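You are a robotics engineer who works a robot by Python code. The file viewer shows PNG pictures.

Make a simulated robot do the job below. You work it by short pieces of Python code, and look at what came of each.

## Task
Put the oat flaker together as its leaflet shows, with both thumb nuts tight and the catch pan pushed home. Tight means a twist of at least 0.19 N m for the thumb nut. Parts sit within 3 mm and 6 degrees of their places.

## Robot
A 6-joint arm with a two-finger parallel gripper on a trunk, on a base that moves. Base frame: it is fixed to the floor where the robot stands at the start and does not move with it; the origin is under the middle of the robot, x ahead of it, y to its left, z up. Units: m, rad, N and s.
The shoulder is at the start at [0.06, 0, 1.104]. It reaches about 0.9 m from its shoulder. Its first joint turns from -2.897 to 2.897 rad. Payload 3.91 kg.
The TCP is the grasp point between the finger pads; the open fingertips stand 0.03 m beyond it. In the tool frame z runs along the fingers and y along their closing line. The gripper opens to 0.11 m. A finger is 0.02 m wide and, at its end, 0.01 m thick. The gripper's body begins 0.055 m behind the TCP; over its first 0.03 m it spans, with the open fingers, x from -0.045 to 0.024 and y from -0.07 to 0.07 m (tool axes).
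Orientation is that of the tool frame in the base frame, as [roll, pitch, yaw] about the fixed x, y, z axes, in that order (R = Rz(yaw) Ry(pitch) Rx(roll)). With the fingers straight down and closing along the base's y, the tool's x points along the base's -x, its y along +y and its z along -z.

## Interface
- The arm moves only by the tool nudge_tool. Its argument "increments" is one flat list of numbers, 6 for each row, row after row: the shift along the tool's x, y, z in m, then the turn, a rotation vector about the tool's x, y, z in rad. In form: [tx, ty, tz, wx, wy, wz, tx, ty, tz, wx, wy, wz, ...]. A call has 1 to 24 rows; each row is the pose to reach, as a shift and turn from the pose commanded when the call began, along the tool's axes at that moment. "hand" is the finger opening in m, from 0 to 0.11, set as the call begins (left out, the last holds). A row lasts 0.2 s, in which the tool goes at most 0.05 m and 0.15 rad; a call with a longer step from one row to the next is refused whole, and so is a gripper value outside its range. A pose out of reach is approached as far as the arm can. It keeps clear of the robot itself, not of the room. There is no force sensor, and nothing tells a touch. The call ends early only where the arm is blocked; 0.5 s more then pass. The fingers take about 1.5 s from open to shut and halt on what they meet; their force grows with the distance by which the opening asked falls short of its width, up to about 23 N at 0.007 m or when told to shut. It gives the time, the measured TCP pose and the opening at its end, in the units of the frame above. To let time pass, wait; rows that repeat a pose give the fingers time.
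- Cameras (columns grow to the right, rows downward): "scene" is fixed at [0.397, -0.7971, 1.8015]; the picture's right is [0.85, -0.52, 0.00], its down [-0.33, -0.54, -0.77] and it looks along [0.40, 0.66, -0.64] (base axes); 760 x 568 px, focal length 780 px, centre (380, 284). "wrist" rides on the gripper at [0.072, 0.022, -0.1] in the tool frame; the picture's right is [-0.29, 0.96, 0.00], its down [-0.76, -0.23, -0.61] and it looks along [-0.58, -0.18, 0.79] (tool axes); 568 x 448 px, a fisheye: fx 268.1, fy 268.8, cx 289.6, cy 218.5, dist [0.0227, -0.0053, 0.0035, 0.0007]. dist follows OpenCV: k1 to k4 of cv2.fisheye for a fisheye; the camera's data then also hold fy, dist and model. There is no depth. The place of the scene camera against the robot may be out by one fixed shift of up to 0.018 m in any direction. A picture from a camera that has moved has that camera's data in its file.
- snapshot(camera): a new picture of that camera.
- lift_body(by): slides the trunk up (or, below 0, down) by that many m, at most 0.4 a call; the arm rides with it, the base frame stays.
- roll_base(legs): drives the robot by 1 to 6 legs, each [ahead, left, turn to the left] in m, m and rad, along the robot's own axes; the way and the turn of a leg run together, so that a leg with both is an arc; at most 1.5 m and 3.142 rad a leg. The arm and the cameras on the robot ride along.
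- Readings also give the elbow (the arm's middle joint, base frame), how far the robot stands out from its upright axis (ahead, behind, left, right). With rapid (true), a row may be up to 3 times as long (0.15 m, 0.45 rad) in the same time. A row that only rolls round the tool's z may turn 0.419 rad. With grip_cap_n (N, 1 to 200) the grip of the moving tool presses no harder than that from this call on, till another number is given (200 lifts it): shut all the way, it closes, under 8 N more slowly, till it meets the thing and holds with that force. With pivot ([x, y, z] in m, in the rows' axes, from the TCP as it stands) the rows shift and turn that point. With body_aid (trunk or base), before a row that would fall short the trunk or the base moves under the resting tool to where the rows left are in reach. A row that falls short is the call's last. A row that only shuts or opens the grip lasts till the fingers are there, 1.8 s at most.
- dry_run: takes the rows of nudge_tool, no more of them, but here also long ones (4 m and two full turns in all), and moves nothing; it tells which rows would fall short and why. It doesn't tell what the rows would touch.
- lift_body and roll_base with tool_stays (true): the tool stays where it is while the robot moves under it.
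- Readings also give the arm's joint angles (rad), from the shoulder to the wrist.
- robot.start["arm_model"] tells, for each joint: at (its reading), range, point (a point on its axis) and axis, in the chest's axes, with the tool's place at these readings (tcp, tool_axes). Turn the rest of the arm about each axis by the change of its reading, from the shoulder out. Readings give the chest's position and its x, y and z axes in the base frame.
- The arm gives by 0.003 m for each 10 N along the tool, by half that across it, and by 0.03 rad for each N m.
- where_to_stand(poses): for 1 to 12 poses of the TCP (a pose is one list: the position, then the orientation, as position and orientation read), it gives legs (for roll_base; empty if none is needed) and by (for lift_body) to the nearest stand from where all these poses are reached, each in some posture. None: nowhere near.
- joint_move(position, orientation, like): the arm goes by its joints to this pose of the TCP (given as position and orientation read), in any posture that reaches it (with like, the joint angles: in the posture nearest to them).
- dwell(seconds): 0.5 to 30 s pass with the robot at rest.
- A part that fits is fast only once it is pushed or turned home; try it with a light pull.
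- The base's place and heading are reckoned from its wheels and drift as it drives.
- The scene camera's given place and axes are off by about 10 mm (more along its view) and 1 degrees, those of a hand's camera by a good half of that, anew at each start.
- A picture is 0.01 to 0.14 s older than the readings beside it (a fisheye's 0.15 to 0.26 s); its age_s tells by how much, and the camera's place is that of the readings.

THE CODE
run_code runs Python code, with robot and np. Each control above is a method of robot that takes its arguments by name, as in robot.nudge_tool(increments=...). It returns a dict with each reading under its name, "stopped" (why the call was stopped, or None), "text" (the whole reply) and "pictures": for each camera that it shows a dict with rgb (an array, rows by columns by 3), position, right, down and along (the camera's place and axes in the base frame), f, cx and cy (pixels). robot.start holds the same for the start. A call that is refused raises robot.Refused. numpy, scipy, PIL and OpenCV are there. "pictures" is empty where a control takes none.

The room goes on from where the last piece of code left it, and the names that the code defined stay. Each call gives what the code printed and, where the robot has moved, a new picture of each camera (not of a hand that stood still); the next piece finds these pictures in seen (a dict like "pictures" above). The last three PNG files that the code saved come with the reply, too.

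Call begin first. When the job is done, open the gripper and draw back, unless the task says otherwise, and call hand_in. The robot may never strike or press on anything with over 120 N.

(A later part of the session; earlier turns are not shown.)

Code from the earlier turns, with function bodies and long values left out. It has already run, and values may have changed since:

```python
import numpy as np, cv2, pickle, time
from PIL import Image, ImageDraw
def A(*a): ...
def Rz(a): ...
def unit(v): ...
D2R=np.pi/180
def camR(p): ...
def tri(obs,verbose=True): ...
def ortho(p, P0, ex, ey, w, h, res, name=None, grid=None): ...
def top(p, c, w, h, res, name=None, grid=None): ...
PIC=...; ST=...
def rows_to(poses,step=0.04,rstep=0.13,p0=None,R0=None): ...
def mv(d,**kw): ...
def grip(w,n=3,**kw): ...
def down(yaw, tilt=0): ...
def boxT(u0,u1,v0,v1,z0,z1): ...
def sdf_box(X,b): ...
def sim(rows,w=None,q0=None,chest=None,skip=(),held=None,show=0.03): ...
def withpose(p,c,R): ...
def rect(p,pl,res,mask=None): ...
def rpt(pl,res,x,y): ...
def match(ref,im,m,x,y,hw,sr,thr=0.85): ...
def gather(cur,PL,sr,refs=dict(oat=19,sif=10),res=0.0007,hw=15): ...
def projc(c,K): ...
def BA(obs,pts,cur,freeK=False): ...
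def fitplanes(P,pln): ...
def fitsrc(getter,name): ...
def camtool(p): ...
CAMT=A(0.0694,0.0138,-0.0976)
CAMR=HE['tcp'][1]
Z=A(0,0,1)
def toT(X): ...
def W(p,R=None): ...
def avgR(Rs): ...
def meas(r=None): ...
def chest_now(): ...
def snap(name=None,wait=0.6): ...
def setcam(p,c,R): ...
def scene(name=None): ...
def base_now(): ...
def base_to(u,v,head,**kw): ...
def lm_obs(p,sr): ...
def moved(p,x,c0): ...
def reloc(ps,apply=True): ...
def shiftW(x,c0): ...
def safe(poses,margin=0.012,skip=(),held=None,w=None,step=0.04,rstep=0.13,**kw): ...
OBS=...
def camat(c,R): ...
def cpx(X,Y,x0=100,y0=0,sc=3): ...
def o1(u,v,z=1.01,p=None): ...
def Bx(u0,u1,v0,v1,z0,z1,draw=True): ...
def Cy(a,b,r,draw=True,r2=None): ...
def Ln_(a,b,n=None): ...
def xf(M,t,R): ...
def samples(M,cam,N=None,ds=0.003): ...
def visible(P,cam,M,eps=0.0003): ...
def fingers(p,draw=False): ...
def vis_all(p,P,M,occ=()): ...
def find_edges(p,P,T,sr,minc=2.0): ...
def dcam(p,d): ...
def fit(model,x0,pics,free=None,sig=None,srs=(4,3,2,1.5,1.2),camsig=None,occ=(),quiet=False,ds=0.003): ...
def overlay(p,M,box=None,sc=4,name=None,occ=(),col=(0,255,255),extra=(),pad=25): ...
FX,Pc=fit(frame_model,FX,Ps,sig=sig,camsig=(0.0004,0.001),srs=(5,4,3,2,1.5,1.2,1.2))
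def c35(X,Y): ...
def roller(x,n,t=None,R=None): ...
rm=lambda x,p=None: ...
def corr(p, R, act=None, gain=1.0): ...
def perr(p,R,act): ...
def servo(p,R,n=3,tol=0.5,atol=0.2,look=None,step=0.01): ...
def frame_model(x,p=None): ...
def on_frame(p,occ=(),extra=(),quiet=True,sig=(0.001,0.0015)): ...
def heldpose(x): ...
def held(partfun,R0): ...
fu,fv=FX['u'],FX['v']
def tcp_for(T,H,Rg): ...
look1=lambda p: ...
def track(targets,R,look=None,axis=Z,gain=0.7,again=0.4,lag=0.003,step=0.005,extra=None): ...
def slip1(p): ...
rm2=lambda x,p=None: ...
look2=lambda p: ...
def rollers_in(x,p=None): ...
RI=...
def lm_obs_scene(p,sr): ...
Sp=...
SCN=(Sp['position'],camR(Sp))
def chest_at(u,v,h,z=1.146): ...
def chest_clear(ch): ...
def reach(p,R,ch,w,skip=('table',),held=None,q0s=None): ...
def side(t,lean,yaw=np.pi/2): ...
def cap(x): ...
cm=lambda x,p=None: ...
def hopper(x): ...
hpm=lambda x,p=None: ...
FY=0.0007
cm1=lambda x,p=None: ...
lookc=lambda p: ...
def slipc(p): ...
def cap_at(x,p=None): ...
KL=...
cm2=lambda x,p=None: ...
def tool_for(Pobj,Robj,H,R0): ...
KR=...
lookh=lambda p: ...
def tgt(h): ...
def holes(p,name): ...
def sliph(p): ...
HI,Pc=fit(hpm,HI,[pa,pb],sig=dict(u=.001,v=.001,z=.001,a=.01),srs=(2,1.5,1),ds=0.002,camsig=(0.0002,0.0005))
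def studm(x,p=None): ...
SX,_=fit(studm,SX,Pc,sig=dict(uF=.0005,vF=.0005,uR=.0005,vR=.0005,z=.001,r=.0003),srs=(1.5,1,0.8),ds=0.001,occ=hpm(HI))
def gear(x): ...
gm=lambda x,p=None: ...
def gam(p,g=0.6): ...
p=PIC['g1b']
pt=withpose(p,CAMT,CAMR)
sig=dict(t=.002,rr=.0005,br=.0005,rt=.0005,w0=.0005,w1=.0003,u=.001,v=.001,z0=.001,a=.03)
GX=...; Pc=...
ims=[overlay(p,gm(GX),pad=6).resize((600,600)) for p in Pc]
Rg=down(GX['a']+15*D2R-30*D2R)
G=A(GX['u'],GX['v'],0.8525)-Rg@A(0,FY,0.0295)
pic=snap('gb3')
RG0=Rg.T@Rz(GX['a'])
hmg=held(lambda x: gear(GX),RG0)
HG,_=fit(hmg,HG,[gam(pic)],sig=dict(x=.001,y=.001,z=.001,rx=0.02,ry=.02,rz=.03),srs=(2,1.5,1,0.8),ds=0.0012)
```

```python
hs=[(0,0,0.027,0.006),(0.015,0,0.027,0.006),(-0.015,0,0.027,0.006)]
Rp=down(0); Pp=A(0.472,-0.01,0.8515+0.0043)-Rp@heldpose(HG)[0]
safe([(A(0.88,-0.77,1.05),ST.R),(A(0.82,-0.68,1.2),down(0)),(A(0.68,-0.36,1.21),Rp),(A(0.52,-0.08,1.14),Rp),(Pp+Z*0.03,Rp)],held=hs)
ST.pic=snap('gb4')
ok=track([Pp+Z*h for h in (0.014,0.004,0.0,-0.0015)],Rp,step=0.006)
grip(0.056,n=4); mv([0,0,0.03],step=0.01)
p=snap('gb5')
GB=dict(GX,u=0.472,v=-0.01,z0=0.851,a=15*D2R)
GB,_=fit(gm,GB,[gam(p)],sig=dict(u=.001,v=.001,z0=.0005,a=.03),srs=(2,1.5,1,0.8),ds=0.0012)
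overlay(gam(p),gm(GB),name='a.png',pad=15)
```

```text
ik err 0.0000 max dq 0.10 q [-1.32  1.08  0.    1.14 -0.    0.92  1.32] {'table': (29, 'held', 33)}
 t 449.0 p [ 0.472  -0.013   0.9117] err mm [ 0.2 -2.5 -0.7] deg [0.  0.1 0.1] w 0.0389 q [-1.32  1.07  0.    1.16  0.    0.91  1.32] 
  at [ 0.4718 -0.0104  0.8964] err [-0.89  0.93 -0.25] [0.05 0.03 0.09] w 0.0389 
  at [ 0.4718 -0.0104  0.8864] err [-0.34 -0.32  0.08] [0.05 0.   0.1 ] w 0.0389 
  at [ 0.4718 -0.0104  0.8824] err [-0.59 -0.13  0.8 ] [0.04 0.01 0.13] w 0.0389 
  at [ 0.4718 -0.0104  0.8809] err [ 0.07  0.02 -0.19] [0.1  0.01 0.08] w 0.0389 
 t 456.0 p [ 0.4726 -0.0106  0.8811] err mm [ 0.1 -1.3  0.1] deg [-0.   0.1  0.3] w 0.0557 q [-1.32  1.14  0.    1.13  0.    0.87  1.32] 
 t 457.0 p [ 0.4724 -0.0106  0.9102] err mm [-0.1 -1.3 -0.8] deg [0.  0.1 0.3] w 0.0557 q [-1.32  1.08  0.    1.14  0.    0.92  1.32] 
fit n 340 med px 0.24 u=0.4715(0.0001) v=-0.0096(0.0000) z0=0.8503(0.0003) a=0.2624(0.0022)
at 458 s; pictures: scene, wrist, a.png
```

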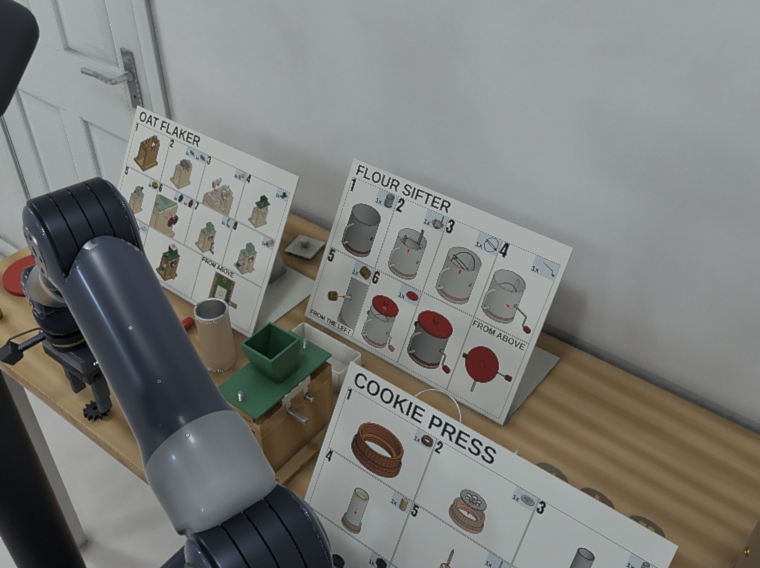

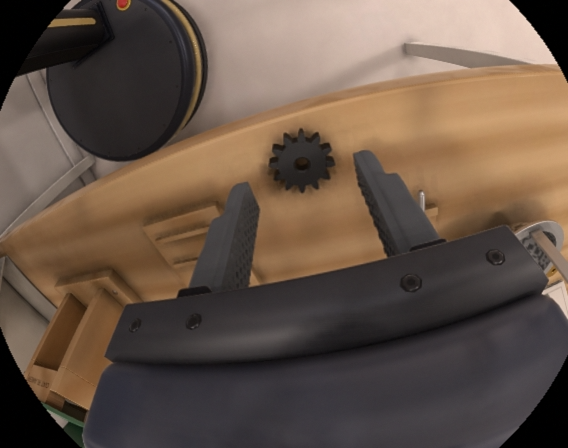

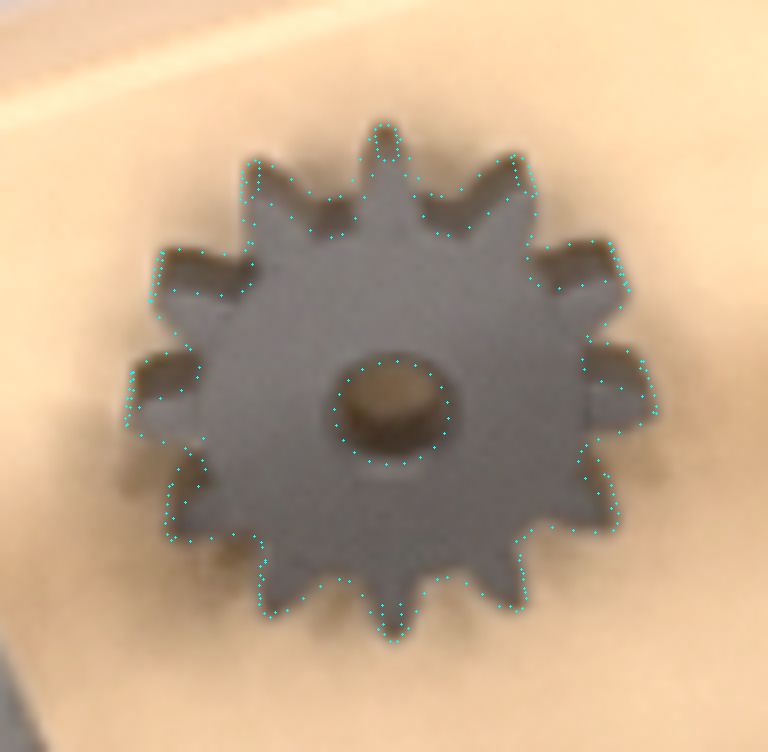

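```python
OBS['table']=boxT(0.442,1.08,-1.08,0.48,0.81,0.851)
safe([(A(0.45,-0.01,0.98),down(0)),(A(0.42,-0.01,0.98),down(1.6)),(A(0.395,-0.0,0.96),down(np.pi,-0.15)),camat((0.474,-0.0096,0.925),down(np.pi,-0.15))],hand=0.056,step=0.025)
p=snap('gb6')
im=top(gam(p),(0.4715,-0.0096,0.8588),0.045,0.045,0.00005,'a.png',0.005)
```

```text
ik err 0.0000 max dq 0.12 q [-1.47  1.28  0.    1.08 -0.21  0.78 -1.52] {'table': (9, 'finger', 33)}
Traceback (most recent call last):
  File "code81", line 3, in <module>
    safe([(A(0.45,-0.01,0.98),down(0)),(A(0.42,-0.01,0.98),down(1.6)),(A(0.395,-0.0,0.96),down(np.pi,-0.15)),camat((0.474,-0.0096,0.925),down(np.pi,-0.15))],hand=0.056,step=0.025)
    ~~~~^^^^^^^^^^^^^^^^^^^^^^^^^^^^^^^^^^^^^^^^^^^^^^^^^^^^^^^^^^^^^^^^^^^^^^^^^^^^^^^^^^^^^^^^^^^^^^^^^^^^^^^^^^^^^^^^^^^^^^^^^^^^^^^^^^^^^^^^^^^^^^^^^^^^^^^^^^^^^^^^^^^^^^^^^^^
Exception: unsafe path
at 458 s; pictures: none, as the robot has not moved
```

```python
safe([(A(0.45,-0.01,0.98),down(0)),(A(0.42,-0.01,0.98),down(1.6)),(A(0.395,-0.0,0.96),down(np.pi,0.0)),camat((0.484,-0.0096,0.928),down(np.pi,0.0))],hand=0.056,step=0.025)
p=snap('gb6')
im=top(gam(p),(0.4715,-0.0096,0.8588),0.045,0.045,0.00005,'a.png',0.005)
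```

```text
ik err 0.0000 max dq 0.12 q [-1.43  1.25  0.    1.08  0.    0.81 -1.72] {'table': (14, 'finger', 33)}
 t 465.1 p [0.4152 0.0034 0.829 ] err mm [ 0.6 -0.8 -1.4] deg [-0.1 -0.2  0.1] w 0.0557 q [-1.43  1.25  0.    1.09 -0.    0.8  -1.72]
at 466 s; pictures: scene, wrist, a.png
```

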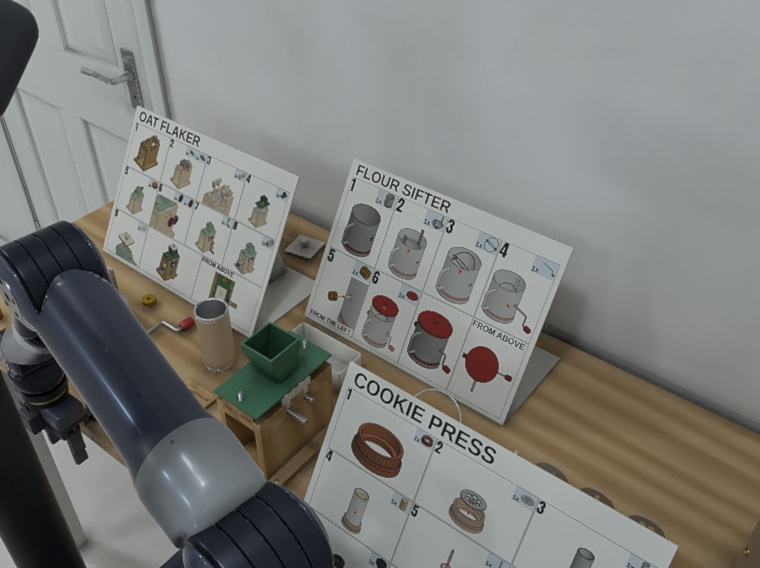

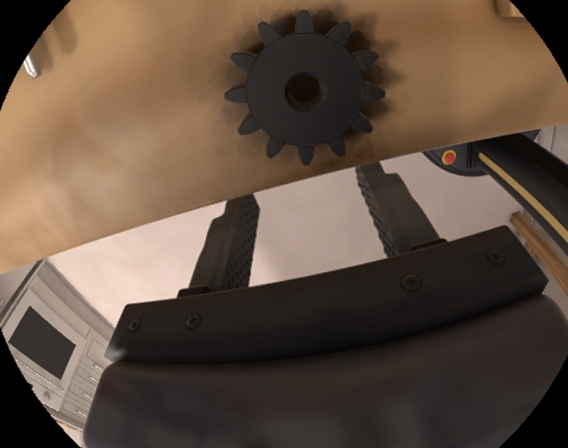

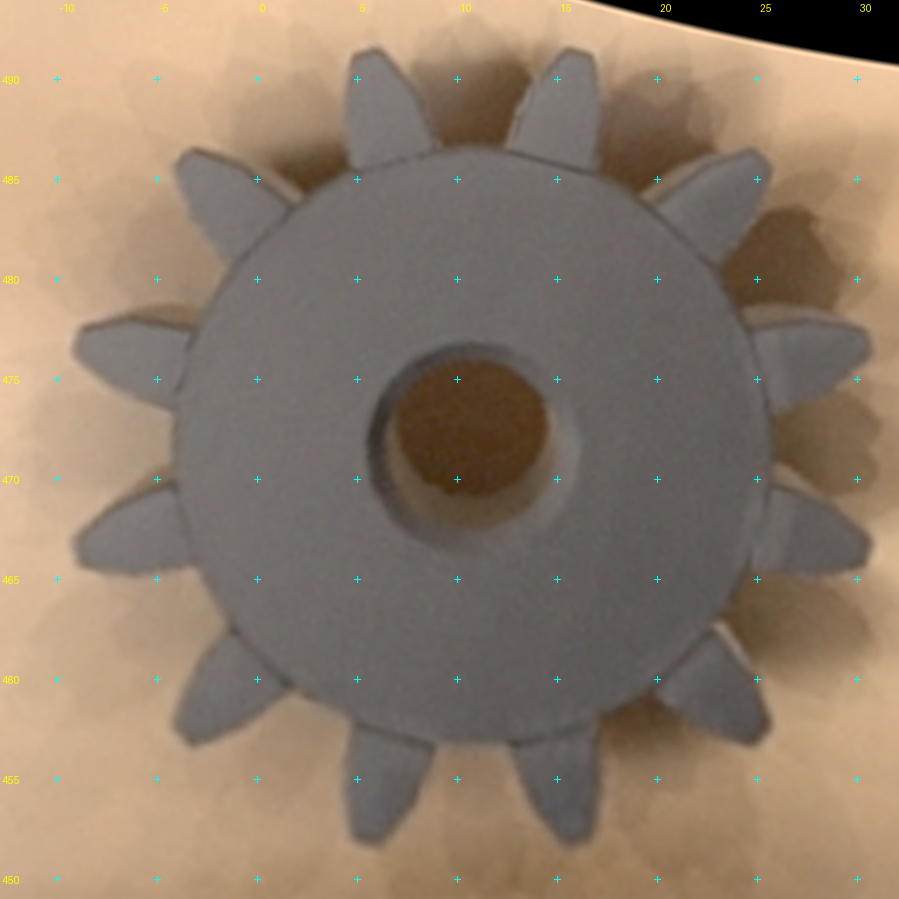

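```python
pt=withpose(gam(PIC['g2b'],0.8),CAMT,CAMR); d=unit(A(0.0006,0,0.016)-CAMT*A(1,0,1)); ey=A(d[2],0,-d[0])
a=ortho(pt,(0.0006,-0.033,0.016),[0,1,0],ey,0.045,0.022,0.00004,None,0.005)
pt=withpose(gam(PIC['g1b'],0.8),CAMT,CAMR)
b=ortho(pt,(0.055,0,0.021),[1,0,0],[0,1,0],0.045,0.022,0.00004,None,0.005)
Image.fromarray(np.vstack([a,b])).save('a.png')
```

```text
at 466 s; pictures: a.png
```

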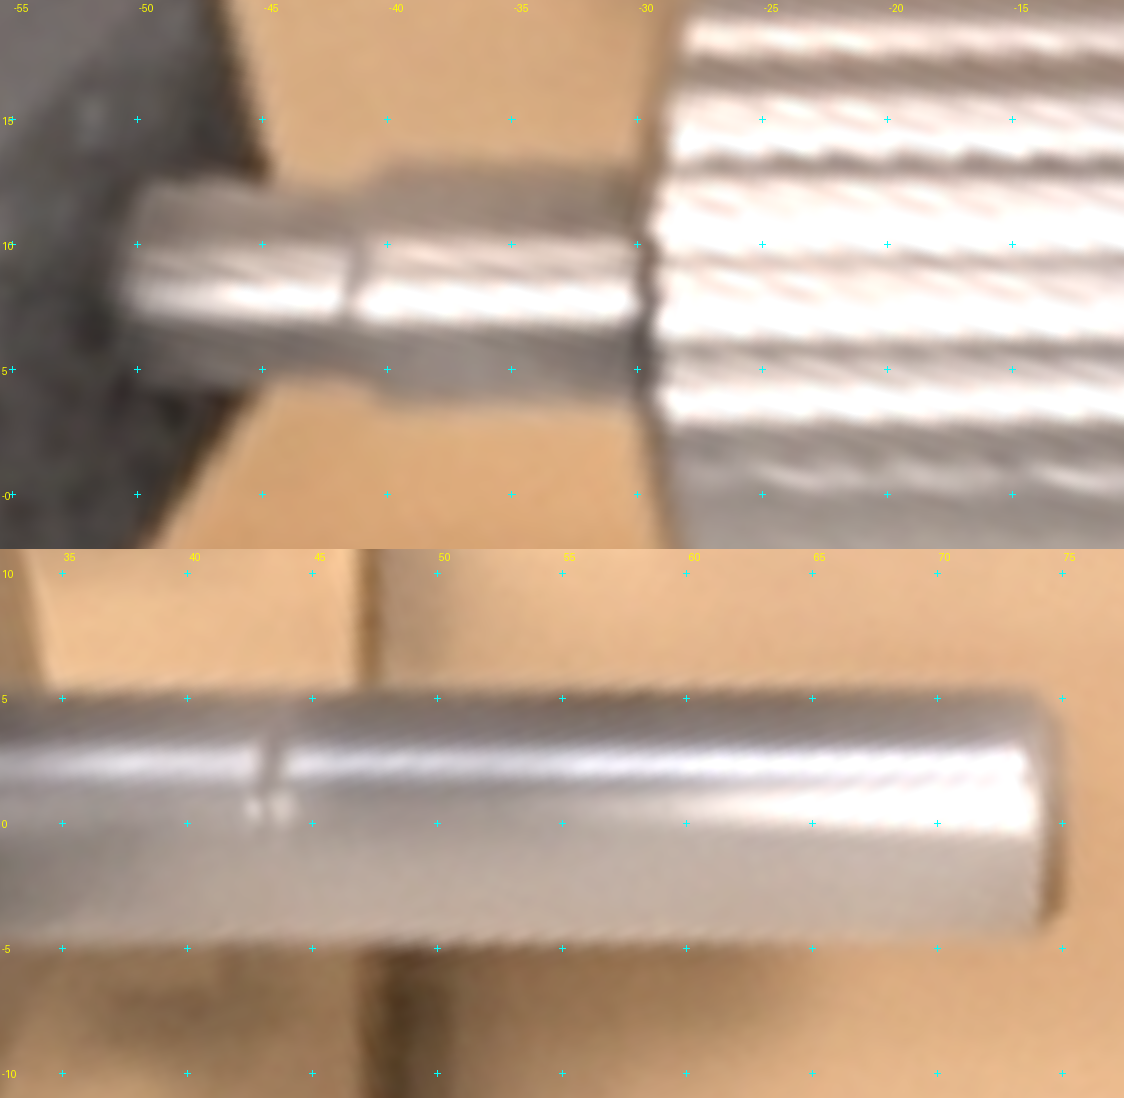

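```python
OBS['gearB']=boxT(0.45,0.492,-0.031,0.011,0.85,0.86)
safe([(ST.p+A(-0.005,0,0.13),ST.R),(A(0.45,-0.03,1.1),down(1.6)),(A(0.55,-0.3,1.25),down(0.3)),(A(0.68,-0.5,1.27),down(0))],hand=0.11,margin=0.008)
r=base_to(0.19,-0.55,0)
r=base_to(0.19,-0.05,0)
p=snap('l3'); reloc([p]); print(base_now())
Rv=down(np.pi/2-0.65+np.pi/2)
safe([(A(0.56,-0.3,1.22),down(0)),(A(0.56,-0.42,1.23),down(-0.6))])
sa=scene('hand1'); ta=meas()
```

```text
ik err 0.0000 max dq 0.13 q [-0.14  0.12  0.    1.47  0.    1.55  0.14] {'table': (17, 'finger', 0)}
 t 473.7 p [ 0.6811 -0.4995  1.2703] err mm [1.1 0.5 0.3] deg [ 0.1 -0.2  0.2] w 0.1099 q [-0.14  0.12  0.    1.47  0.    1.55  0.14] 
base [ 0.1952 -0.5499  0.0024] tcp [ 0.5999 -0.4972  1.2709] None t 475.1
base [ 0.1888 -0.0611 -0.0006] tcp [ 0.5982 -0.0115  1.2704] None t 478.0
reloc mm [-0.6895  1.48  ] deg 0.016151141244752594 n [54] med px 0.09737602762469066
[ 0.188  -0.0598 -0.0003]
ik err 0.0000 max dq 0.11 q [ 0.86  0.48  0.    1.15  0.    1.51 -0.26] {}
 t 482.4 p [ 0.5599 -0.4202  1.2309] err mm [-0.1 -0.2  0.9] deg [-0.   0.1  0.1] w 0.1099 q [ 0.86  0.47  0.    1.15 -0.    1.52 -0.26]
at 482 s; pictures: scene, wrist
```

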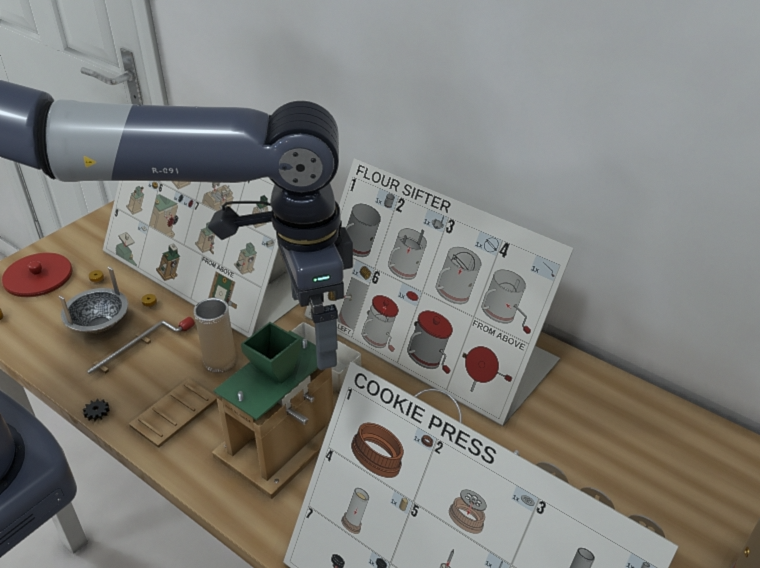

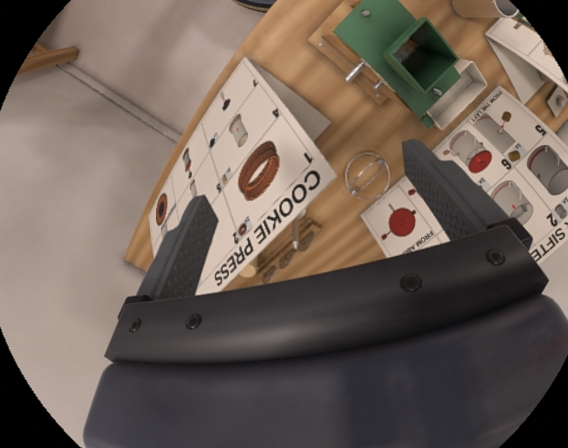

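```python
Pt=A(0.6,-0.47,1.26); rayd=unit(Pt+A(-0.02,0.07,0.05)-SCN[0]); e1=unit(np.cross(rayd,Z)); e2=np.cross(rayd,e1)
zt=np.cos(0.75)*e1+np.sin(0.75)*e2; Rs=np.array([np.cross(rayd,zt),rayd,zt]).T; print(zt,Rs[:,0])
safe([(Pt,Rs)]); snap(); s1=scene(); t1=meas()
safe([(Pt,Rs@Rz(-np.pi/2))]); snap(); s2=scene(); t2=meas()
def intool(s,t): return withpose(gam(s,0.7),t[1].T@(s['position']-t[0]),t[1].T@camR(s))
a=ortho(intool(s1,t1),(0.02,0,-0.11),[1,0,0],[0,0,1],0.2,0.32,0.0003,None,0.02)
b=ortho(intool(s2,t2),(0,0,-0.11),[0,1,0],[0,0,1],0.2,0.32,0.0003,None,0.02)
Image.fromarray(np.hstack([a,b])).save('a.png'); print(intool(s1,t1)['position'],intool(s2,t2)['position'])
```

```text
[ 0.2231 -0.8038 -0.5514] [-0.7836  0.1886 -0.5919]
ik err 0.0000 max dq 0.24 q [ 0.68  0.29  0.    1.59 -0.99  0.62  0.48] {}
 t 485.2 p [ 0.6011 -0.4701  1.2616] err mm [ 1.1 -0.1  1.6] deg [ 0.2 -0.2 -0. ] w 0.1099 q [ 0.68  0.29  0.    1.58 -0.97  0.62  0.47] 
ik err 0.0000 max dq 0.26 q [ 0.68  0.29  0.    1.59 -0.99  0.62 -1.09] {}
 t 487.4 p [ 0.6001 -0.4692  1.2604] err mm [0.1 0.8 0.4] deg [-0.3  0.1  0. ] w 0.1099 q [ 0.68  0.3   0.    1.58 -1.    0.62 -1.08] 
[-0.0007 -0.8466 -0.0915] [ 0.8477 -0.0032 -0.0834]
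at 488 s; pictures: scene, wrist, a.png
```

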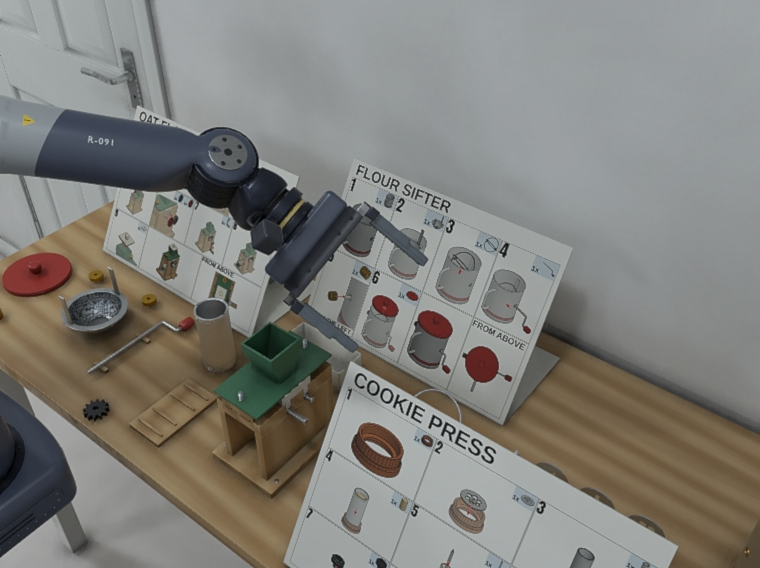

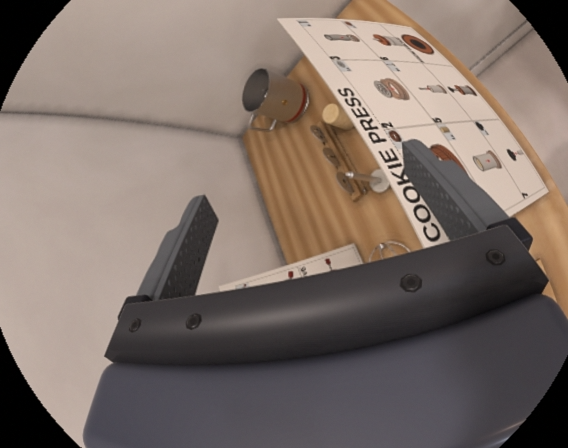

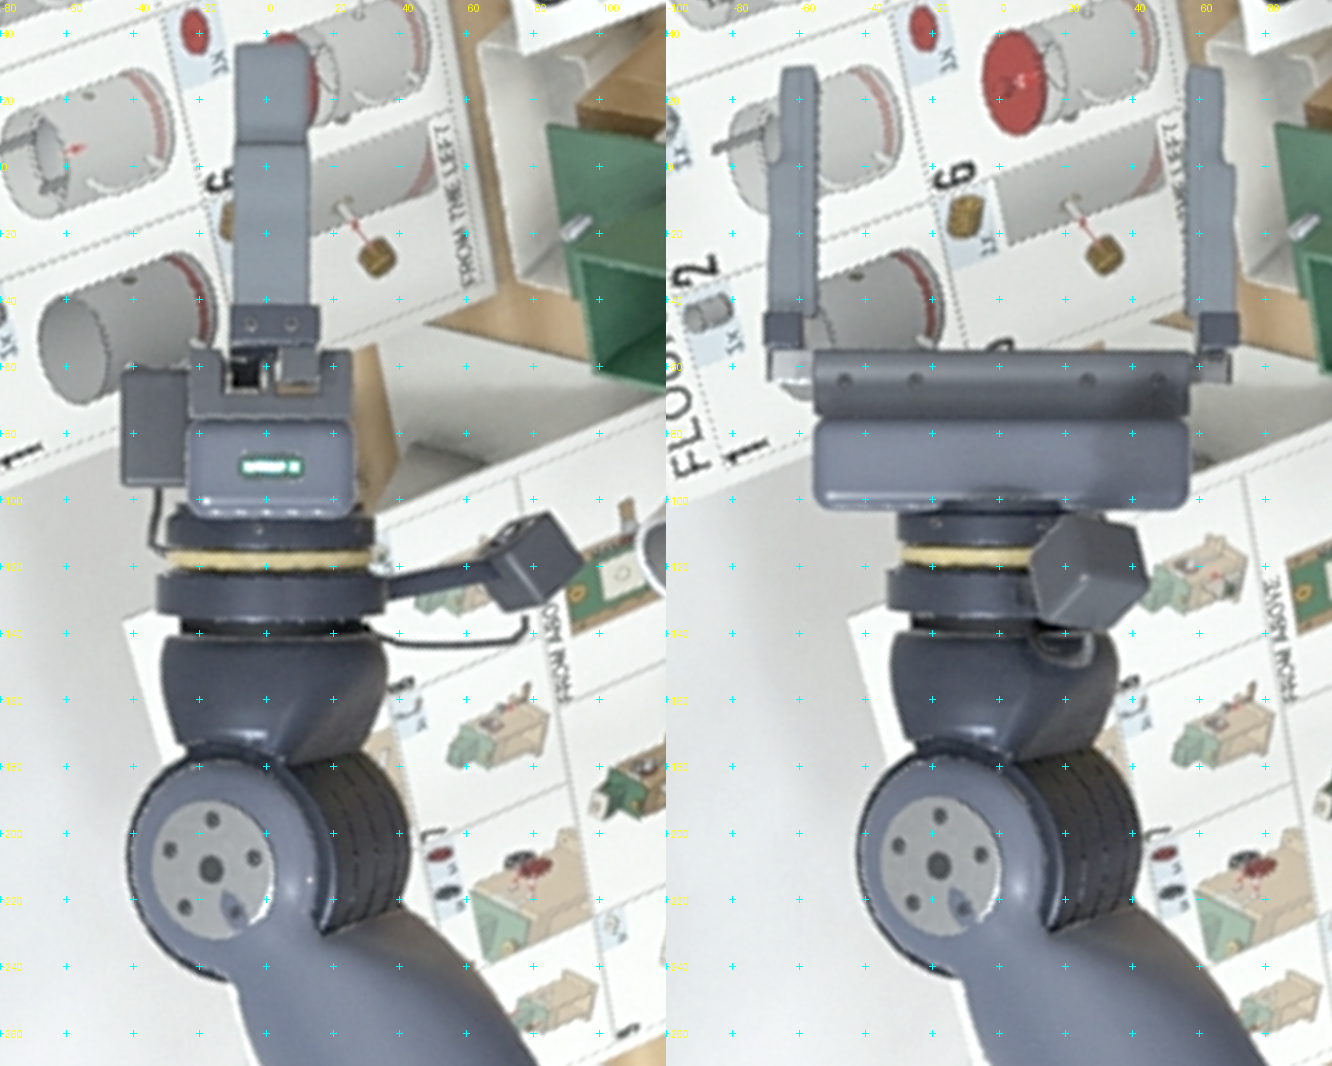

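```python
lib12 = r'''
def _boxpts(x0,x1,y0,y1,z0,z1,d=0.008,r=0.002):
    g=[np.linspace(a+r,b-r,max(2,int(np.ceil((b-a)/d))+1)) for a,b in ((min(x0,x1),max(x0,x1)),(min(y0,y1),max(y0,y1)),(min(z0,z1),max(z0,z1)))]
    P=[(x,y,z,r) for i,x in enumerate(g[0]) for j,y in enumerate(g[1]) for k,z in enumerate(g[2]) if (i in(0,len(g[0])-1))+(j in(0,len(g[1])-1))+(k in(0,len(g[2])-1))>=1]
    return P
_HS={}
def hand_spheres(w):
    k=round(w,3)
    if k in _HS: return _HS[k]
    L=[]
    for s in(-1,1):
        L+=_boxpts(-.0105,.0105,s*w/2,s*(w/2+.0105),0,.03,0.01,0.001)+_boxpts(-.0105,.0105,s*w/2,s*(w/2+.0155),-.044,0,0.012,0.001)+_boxpts(-.0135,.0135,s*w/2,s*(w/2+.0165),-.055,-.043,0.02,0.001)
    nf=len(L)
    L+=_boxpts(-.025,.025,-.057,.057,-.104,-.055,0.012)+_boxpts(-.046,-.024,-.017,.017,-.097,-.058,0.012)
    L+=[(0,0,z,0.0355) for z in(-.115,-.125,-.14,-.155,-.17)]+[(0.08,0.024,-0.118,0.021),(0.05,0.015,-0.125,0.008),(0.07,0.02,-0.141,0.006)]
    _HS[k]=(np.array(L),nf); return _HS[k]
'''
open('lib12.py','w').write(lib12); exec(lib12)
safe([(A(0.56,-0.3,1.23),down(0)),(A(0.62,0.12,1.15),down(0)),(A(0.68,0.2,1.04),down(0))],hand=0.08)
na=snap('n1')
safe([(A(0.66,0.2,1.06),down(-0.8)),(A(0.66,0.21,1.02),down(-np.pi/2))]); nb=snap('n2')
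top(na,(0.66,0.2,0.861),0.26,0.2,0.00022,'a.png',0.02)
top(nb,(0.66,0.2,0.861),0.26,0.2,0.00022,'b.png',0.02)
```

```text
ik err 0.0000 max dq 0.11 q [-0.55  0.74  0.    1.35 -0.    1.06  0.55] {}
 t 494.8 p [0.681  0.1983 1.0408] err mm [ 1.  -1.7  0.8] deg [-0.2 -0.1 -0. ] w 0.0797 q [-0.54  0.74  0.    1.35 -0.    1.06  0.55] 
ik err 0.0000 max dq 0.13 q [-0.58  0.74  0.    1.41  0.    0.99  2.16] {}
 t 498.4 p [0.6607 0.2105 1.0196] err mm [ 0.7  0.5 -0.4] deg [-0.2  0.1  0. ] w 0.0797 q [-0.58  0.75  0.    1.4  -0.    1.    2.16]
at 499 s; pictures: scene, wrist, a.png, b.png
```

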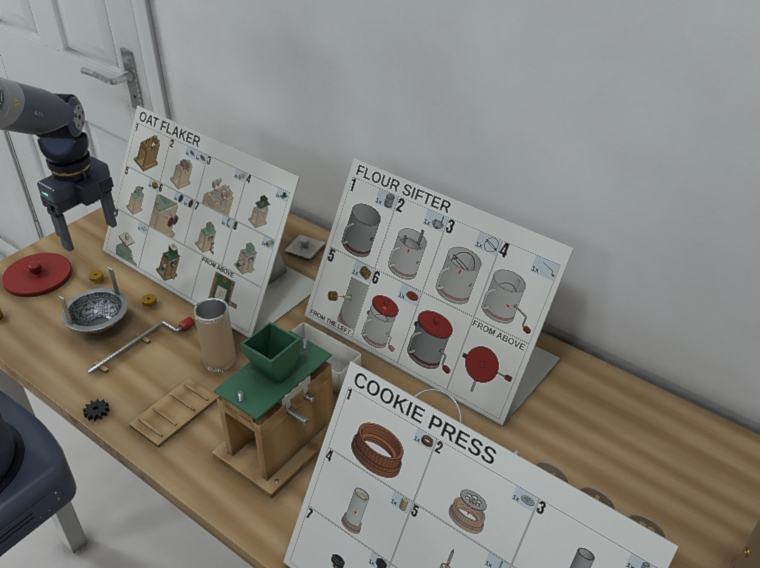

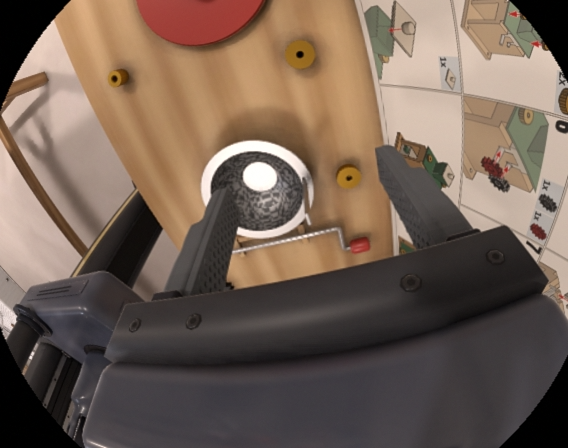

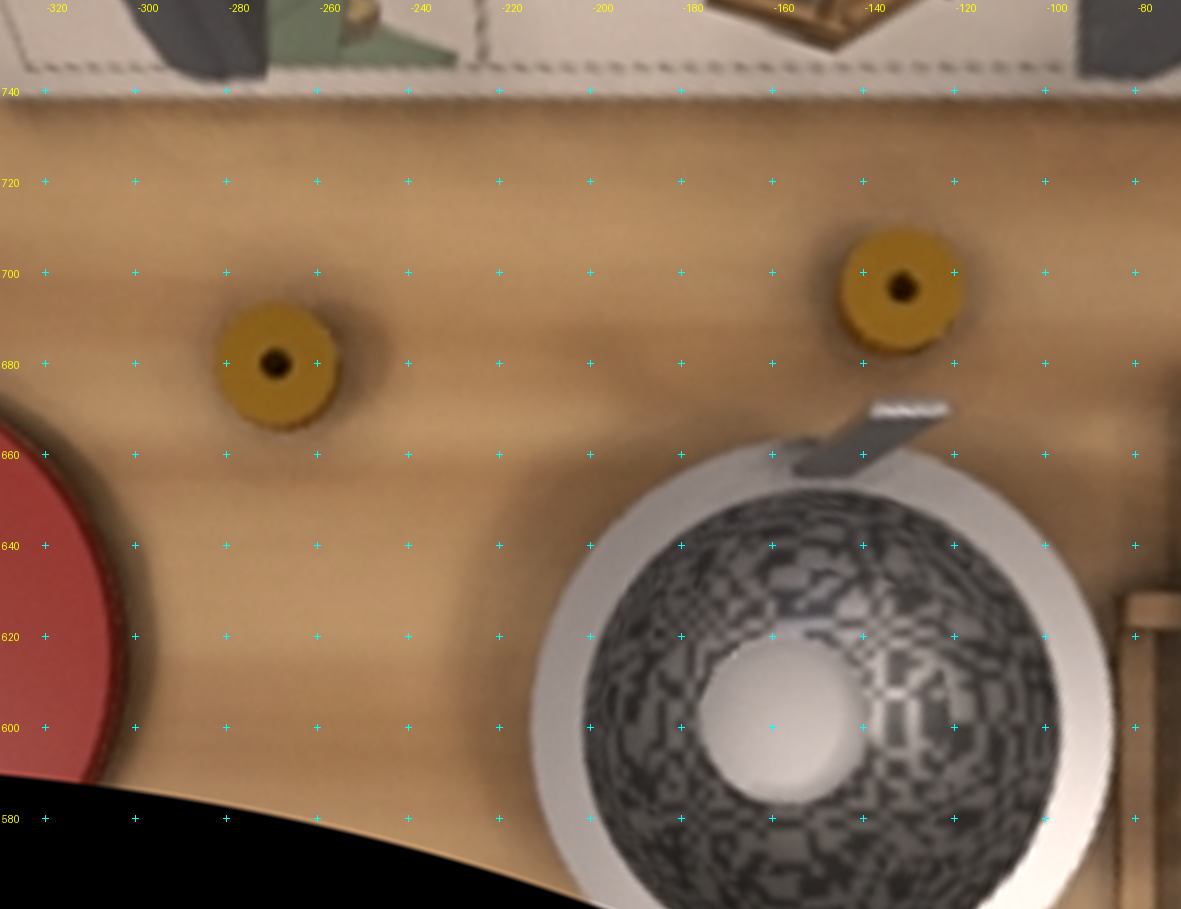

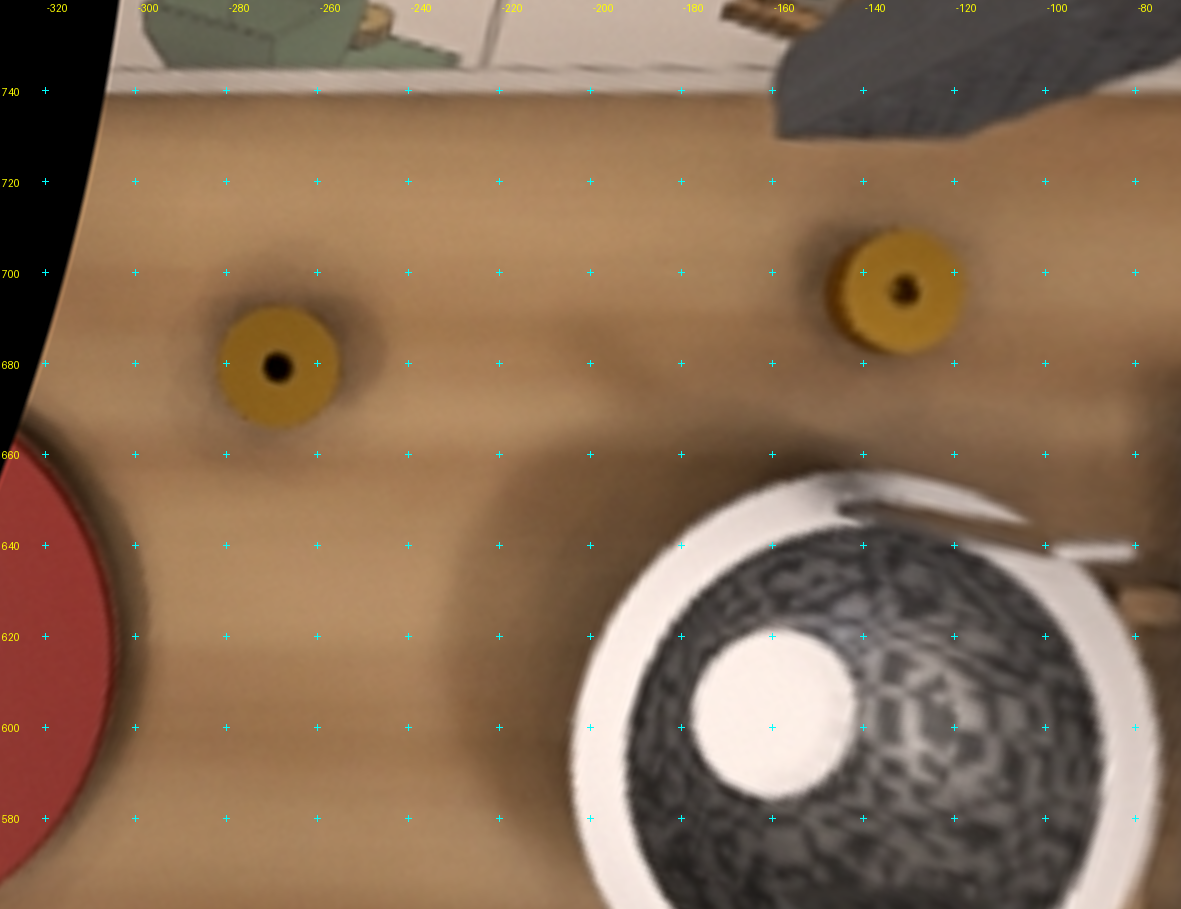

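```python
tab=tri([o1(0.670,0.130,0.861,na),o1(0.6387,0.090,0.861,nb)]); tri([o1(0.6637,0.151,0.861,na),o1(0.6565,0.1425,0.861,nb)])
OBS['sieve']=boxT(0.545,0.662,0.102,0.218,0.85,0.89); OBS['tab1']=boxT(0.651,0.659,0.15,0.17,0.85,tab[2]+0.003); OBS['tab2']=boxT(0.548,0.556,0.15,0.17,0.85,tab[2]+0.003)
OBS['redlid']=boxT(0.55,0.685,0.305,0.44,0.85,0.885); OBS['scrank']=boxT(0.51,0.68,0.06,0.085,0.85,0.872); OBS['scrank2']=boxT(0.665,0.72,0.015,0.07,0.85,0.872)
def nut(x): return [Cy((0,0,-x['h']),(0,0,0),x['r']),Cy((0,0,-0.0001),(0,0,0),x['hr'],'top')]
NX=dict(h=0.011,r=0.013,hr=0.0033,z=0.862,u1=0.6795,v1=0.269,u2=0.696,v2=0.1315)
nm=lambda x,p=None: xf(nut(x),A(x['u1'],x['v1'],x['z']),np.eye(3))+xf(nut(x),A(x['u2'],x['v2'],x['z']),np.eye(3))
NX,Pc=fit(nm,NX,[na,nb,Sp],sig={k:0.001 for k in NX},camsig=(0.0004,0.0007),srs=(2,1.5,1,0.8),ds=0.002)
overlay(Pc[1],nm(NX),name='a.png',pad=10)
Rg=down(0); G=A(NX['u1'],NX['v1'],0.853)-Rg@A(0,FY,0.0295)
safe([(A(0.67,0.24,1.02),down(-0.8)),(G+Z*0.09,Rg),(G+Z*0.04,Rg)],hand=0.042)
sim(rows_to([(G,Rg)]),skip=('table',))
ST.pic=snap()
ok=track([G+Z*h for h in (0.02,0.008,0.0)],Rg,step=0.007)
```

```text
tri [0.651  0.1564 0.9503] [[0.0, -0.1], [0.1, 0.0]]
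tri [0.6584 0.1571 0.8882] [[0.1, -0.1], [0.1, 0.1]]
fit n 372 med px 0.19 h=0.0096(0.0005) r=0.0131(0.0001) hr=0.0031(0.0001) z=0.8631(0.0006) u1=0.6794(0.0003) v1=0.2690(0.0003) u2=0.6960(0.0003) v2=0.1321(0.0003)
  cams mm/deg [[-0.1, 0.03, -0.17, 0.0, 0.01, -0.0], [0.11, -0.04, 0.04, 0.0, -0.02, -0.0], [0.01, -0.09, -0.05, -0.02, 0.0, -0.0]]
ik err 0.0000 max dq 0.12 q [-0.66  1.02  0.    1.22  0.    0.9   0.66] {'redlid': (10, 'finger', 14), 'sieve': (21, 'finger', 14)}
Traceback (most recent call last):
  File "code87", line 11, in <module>
    safe([(A(0.67,0.24,1.02),down(-0.8)),(G+Z*0.09,Rg),(G+Z*0.04,Rg)],hand=0.042)
    ~~~~^^^^^^^^^^^^^^^^^^^^^^^^^^^^^^^^^^^^^^^^^^^^^^^^^^^^^^^^^^^^^^^^^^^^^^^^^
Exception: unsafe path
at 499 s; pictures: a.png
```

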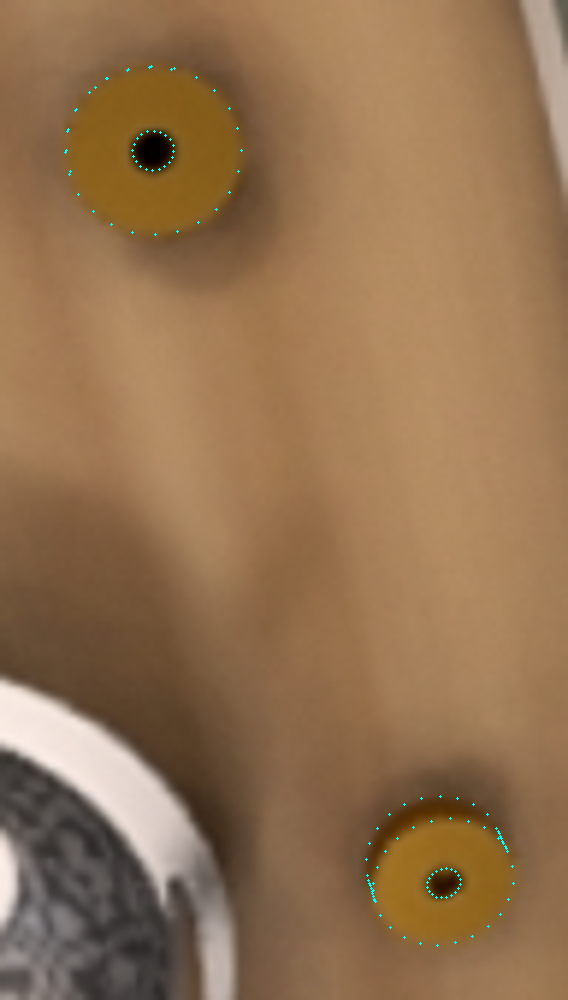

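```python
OBS['redlid']=boxT(0.55,0.655,0.305,0.44,0.85,0.865); OBS['redlid2']=boxT(0.55,0.685,0.325,0.44,0.85,0.885); OBS['tab1']=boxT(0.648,0.657,0.149,0.165,0.85,0.953)
G=A(NX['u1'],NX['v1'],0.8535)-Rg@A(0,FY,0.0295)
safe([(A(0.67,0.24,1.02),down(-0.8)),(G+Z*0.09,Rg),(G+Z*0.04,Rg)],hand=0.042)
sim(rows_to([(G,Rg)]),skip=('table',))
ST.pic=snap()
ok=track([G+Z*h for h in (0.02,0.008)],Rg,step=0.007)
ok=track([G],Rg,step=0.005)
pa=ST.pic
nm1=lambda x,p=None: xf(nut(x),A(x['u1'],x['v1'],x['z']),np.eye(3))
x,_=fit(nm1,NX,[pa],sig=dict(u1=.001,v1=.001,z=.0005,h=.002),srs=(2,1.5,1,0.8),ds=0.002)
grip(0.0,n=5); print(ST.last['gripper_width'])
mv([0,0,0.03],step=0.01)
pic=snap('n3'); print(pic['w'])
RN=down(0).T
hmn=held(lambda x: nut(NX),RN)
HN=dict(x=0,y=FY,z=pa['tcp'][2]-0.863,rx=0,ry=0,rz=0)
HN,_=fit(hmn,HN,[pic],sig=dict(x=.001,y=.001,z=.0005,rx=0.01,ry=.01),srs=(2,1.5,1,0.8),ds=0.0015)
overlay(pic,hmn(HN,pic),name='a.png',pad=15); overlay(pa,nm1(x),name='b.png',pad=15)
```

```text
ik err 0.0000 max dq 0.12 q [-0.66  1.02  0.    1.22  0.    0.9   0.66] {'sieve': (21, 'finger', 14), 'redlid2': (27, 'finger', 14)}
 t 502.3 p [0.6793 0.2686 0.9225] err mm [-0.   0.4 -0.5] deg [-0.2 -0.2  0.3] w 0.0421 q [-0.66  1.02  0.    1.23 -0.    0.89  0.65] 
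ik err 0.0000 max dq 0.00 q [-0.65  1.1   0.    1.21  0.    0.83  0.65] {'redlid': (15, 'finger', 0), 'sieve': (16, 'finger', 0), 'redlid2': (20, 'finger', 0)}
  at [0.6794 0.2683 0.903 ] err [-0.29 -0.34  0.52] [-0.03  0.07 -0.09] w 0.0421 
  at [0.6794 0.2683 0.891 ] err [0.03 0.01 1.38] [-0.02  0.06 -0.05] w 0.0421 
  at [0.6794 0.2683 0.883 ] err [ 0.36 -1.33 -0.76] [-0.06  0.09 -0.11] w 0.0421 
fit n 59 med px 0.48 u1=0.6794(0.0003) v1=0.2690(0.0001) z=0.8635(0.0004) h=0.0085(0.0005)
 t 508.7 p [0.6806 0.2677 0.8833] err mm [ 0.8 -0.9  1.3] deg [-0.2  0.  -0. ] w 0.0257 q [-0.65  1.1   0.    1.21  0.    0.83  0.65] 
0.0257
 t 509.7 p [0.6791 0.2681 0.9125] err mm [-0.6 -0.5  0.5] deg [-0.2  0.1 -0.1] w 0.0257 q [-0.65  1.04  0.    1.22  0.    0.88  0.65] 
0.0257
fit n 52 med px 0.23 x=-0.0002(0.0002) y=0.0003(0.0001) z=0.0192(0.0004) rx=-0.0001(0.0092) ry=-0.0033(0.0087)
at 510 s; pictures: scene, wrist, a.png, b.png
```

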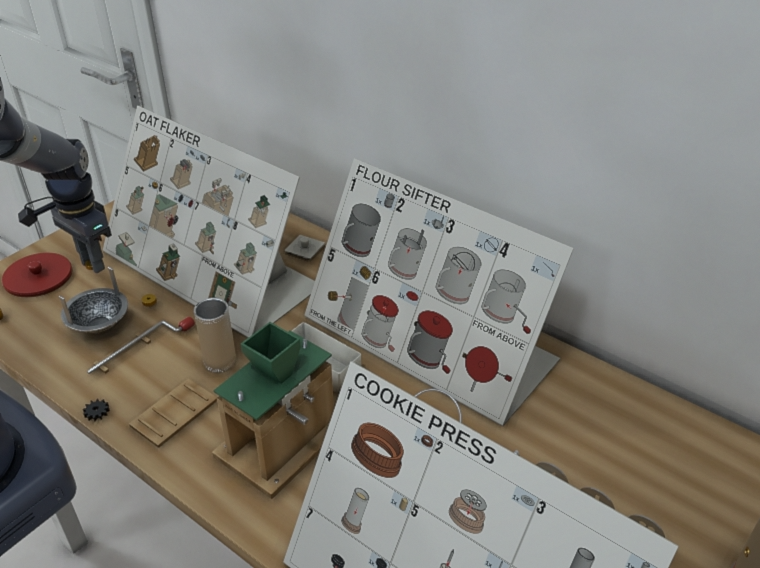

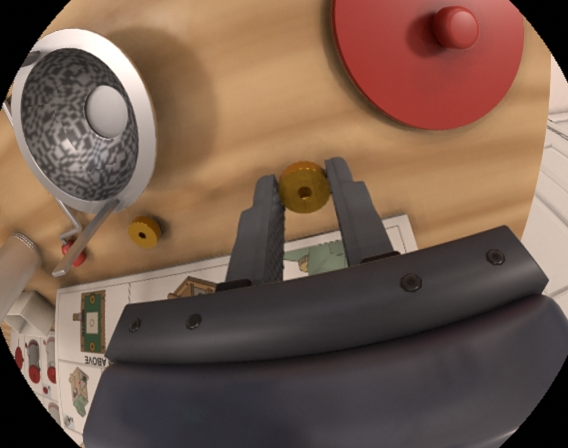

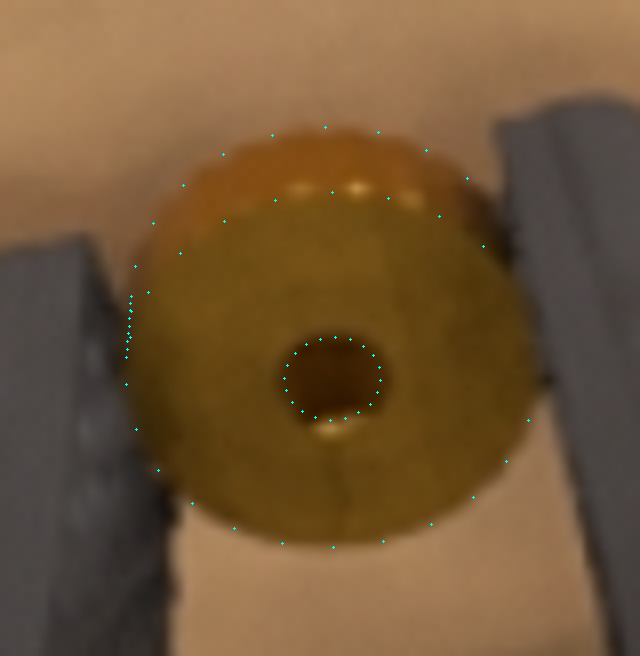

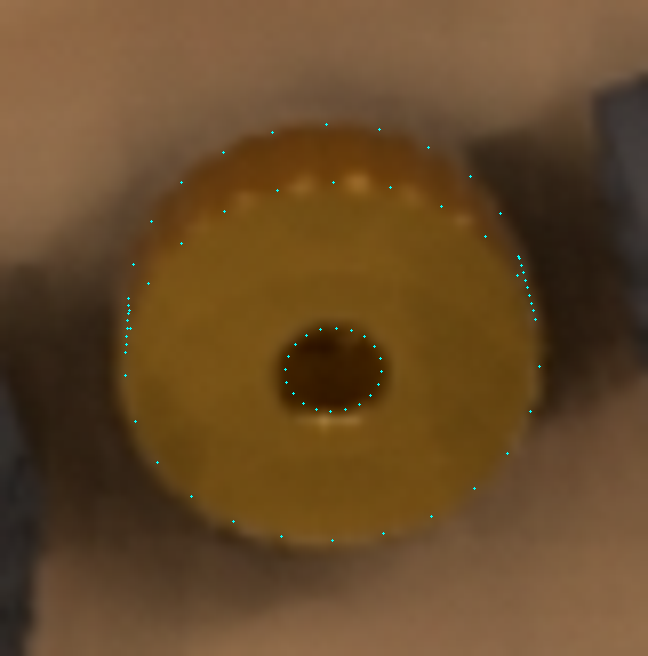

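```python
HI.update(u=fu,v=fv,z=1.0024,a=0)
def machine(): return hpm(HI)+cap_at(KL)+cap_at(KR)
def on_machine(p,occ=(),sig=(0.0008,0.0012)): return on_frame(p,occ=list(occ)+rollers_in(RI),extra=machine(),sig=sig)
SR=A(fu+0.0653,fv,0); SF=A(fu-0.0653,fv,0)
for S_ in (SR,SF):
    a=-np.arctan2(S_[1]-base_now()[1],S_[0]-base_now()[0]-0.06); y0=2.85-a
    rows=[(S_+Z*1.033,down(y0-t)) for t in np.arange(0,5.71,0.1)]
    sim(rows,w=0.033,q0=[a,0.5,0,1.6,0,1,-2.85],skip=('frame','studR','studF')); print(y0)
a=-np.arctan2(SR[1]-base_now()[1],SR[0]-base_now()[0]-0.06); y0=2.85-a
Rg=down(y0)
safe([(A(0.67,0.26,1.03),ST.R),(A(0.66,0.0,1.14),down(1.0)),(SR+Z*1.14,Rg),(SR+Z*1.075,Rg)],held=[(0,0,0.025,0.014)],step=0.03)
lookn=lambda p: on_machine(p,occ=hmn(HN,p))
p0=snap(); p=lookn(lookn(p0)); ST.pic=p; print((p['tcp']-p0['tcp'])*1000)
def ntgt(S_,ztop,R): return S_+Z*ztop-R@heldpose(HN)[0]
ok=track([ntgt(SR,z,Rg) for z in (1.045,1.038,1.034,1.031)],Rg,lookn)
p=ST.pic; overlay(p,machine()+studm(SX),name='a.png',extra=hmn(HN,p),occ=hmn(HN,p)+frame_model(FX),box=(170,40,450,270),sc=4)
```

```text
ik err 0.0000 max dq 0.10 q [0.49 0.7  0.   1.43 0.   1.   2.84] {'funnel': (3, 'finger', 5)}
2.367118632646765
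ik err 0.0000 max dq 0.10 q [0.66 0.48 0.   1.83 0.   0.84 2.84] {'funnel': (3, 'finger', 35)}
2.2038715354597196
ik err 0.0000 max dq 0.19 q [ 0.49  0.64  0.    1.4   0.    1.11 -2.86] {'funnel': (13, 'finger', 27), 'studR': (18, 'held', 27)}
 t 517.4 p [ 0.6768 -0.2857  1.0738] err mm [ 0.3 -1.2 -1.2] deg [ 0.2 -0.  -0.1] w 0.0257 q [ 0.49  0.64  0.    1.4   0.    1.11 -2.85] 
[-0.2671 -0.3196 -0.2299]
  at [ 0.6769 -0.2844  1.0642] err [-0.02  0.04  0.7 ] [ 0.28 -0.08 -0.11] w 0.0257 
  at [ 0.6769 -0.2844  1.0572] err [-0.19  0.71  0.74] [-0.46  0.04 -0.06] w 0.0257 
  at [ 0.6769 -0.2844  1.0532] err [-0.12 -0.8   1.36] [ 0.31 -0.01 -0.11] w 0.0257 
  at [ 0.6769 -0.2844  1.0502] err [-0.23  0.29  0.28] [-0.06 -0.02  0.14] w 0.0257
at 523 s; pictures: scene, wrist, a.png
```

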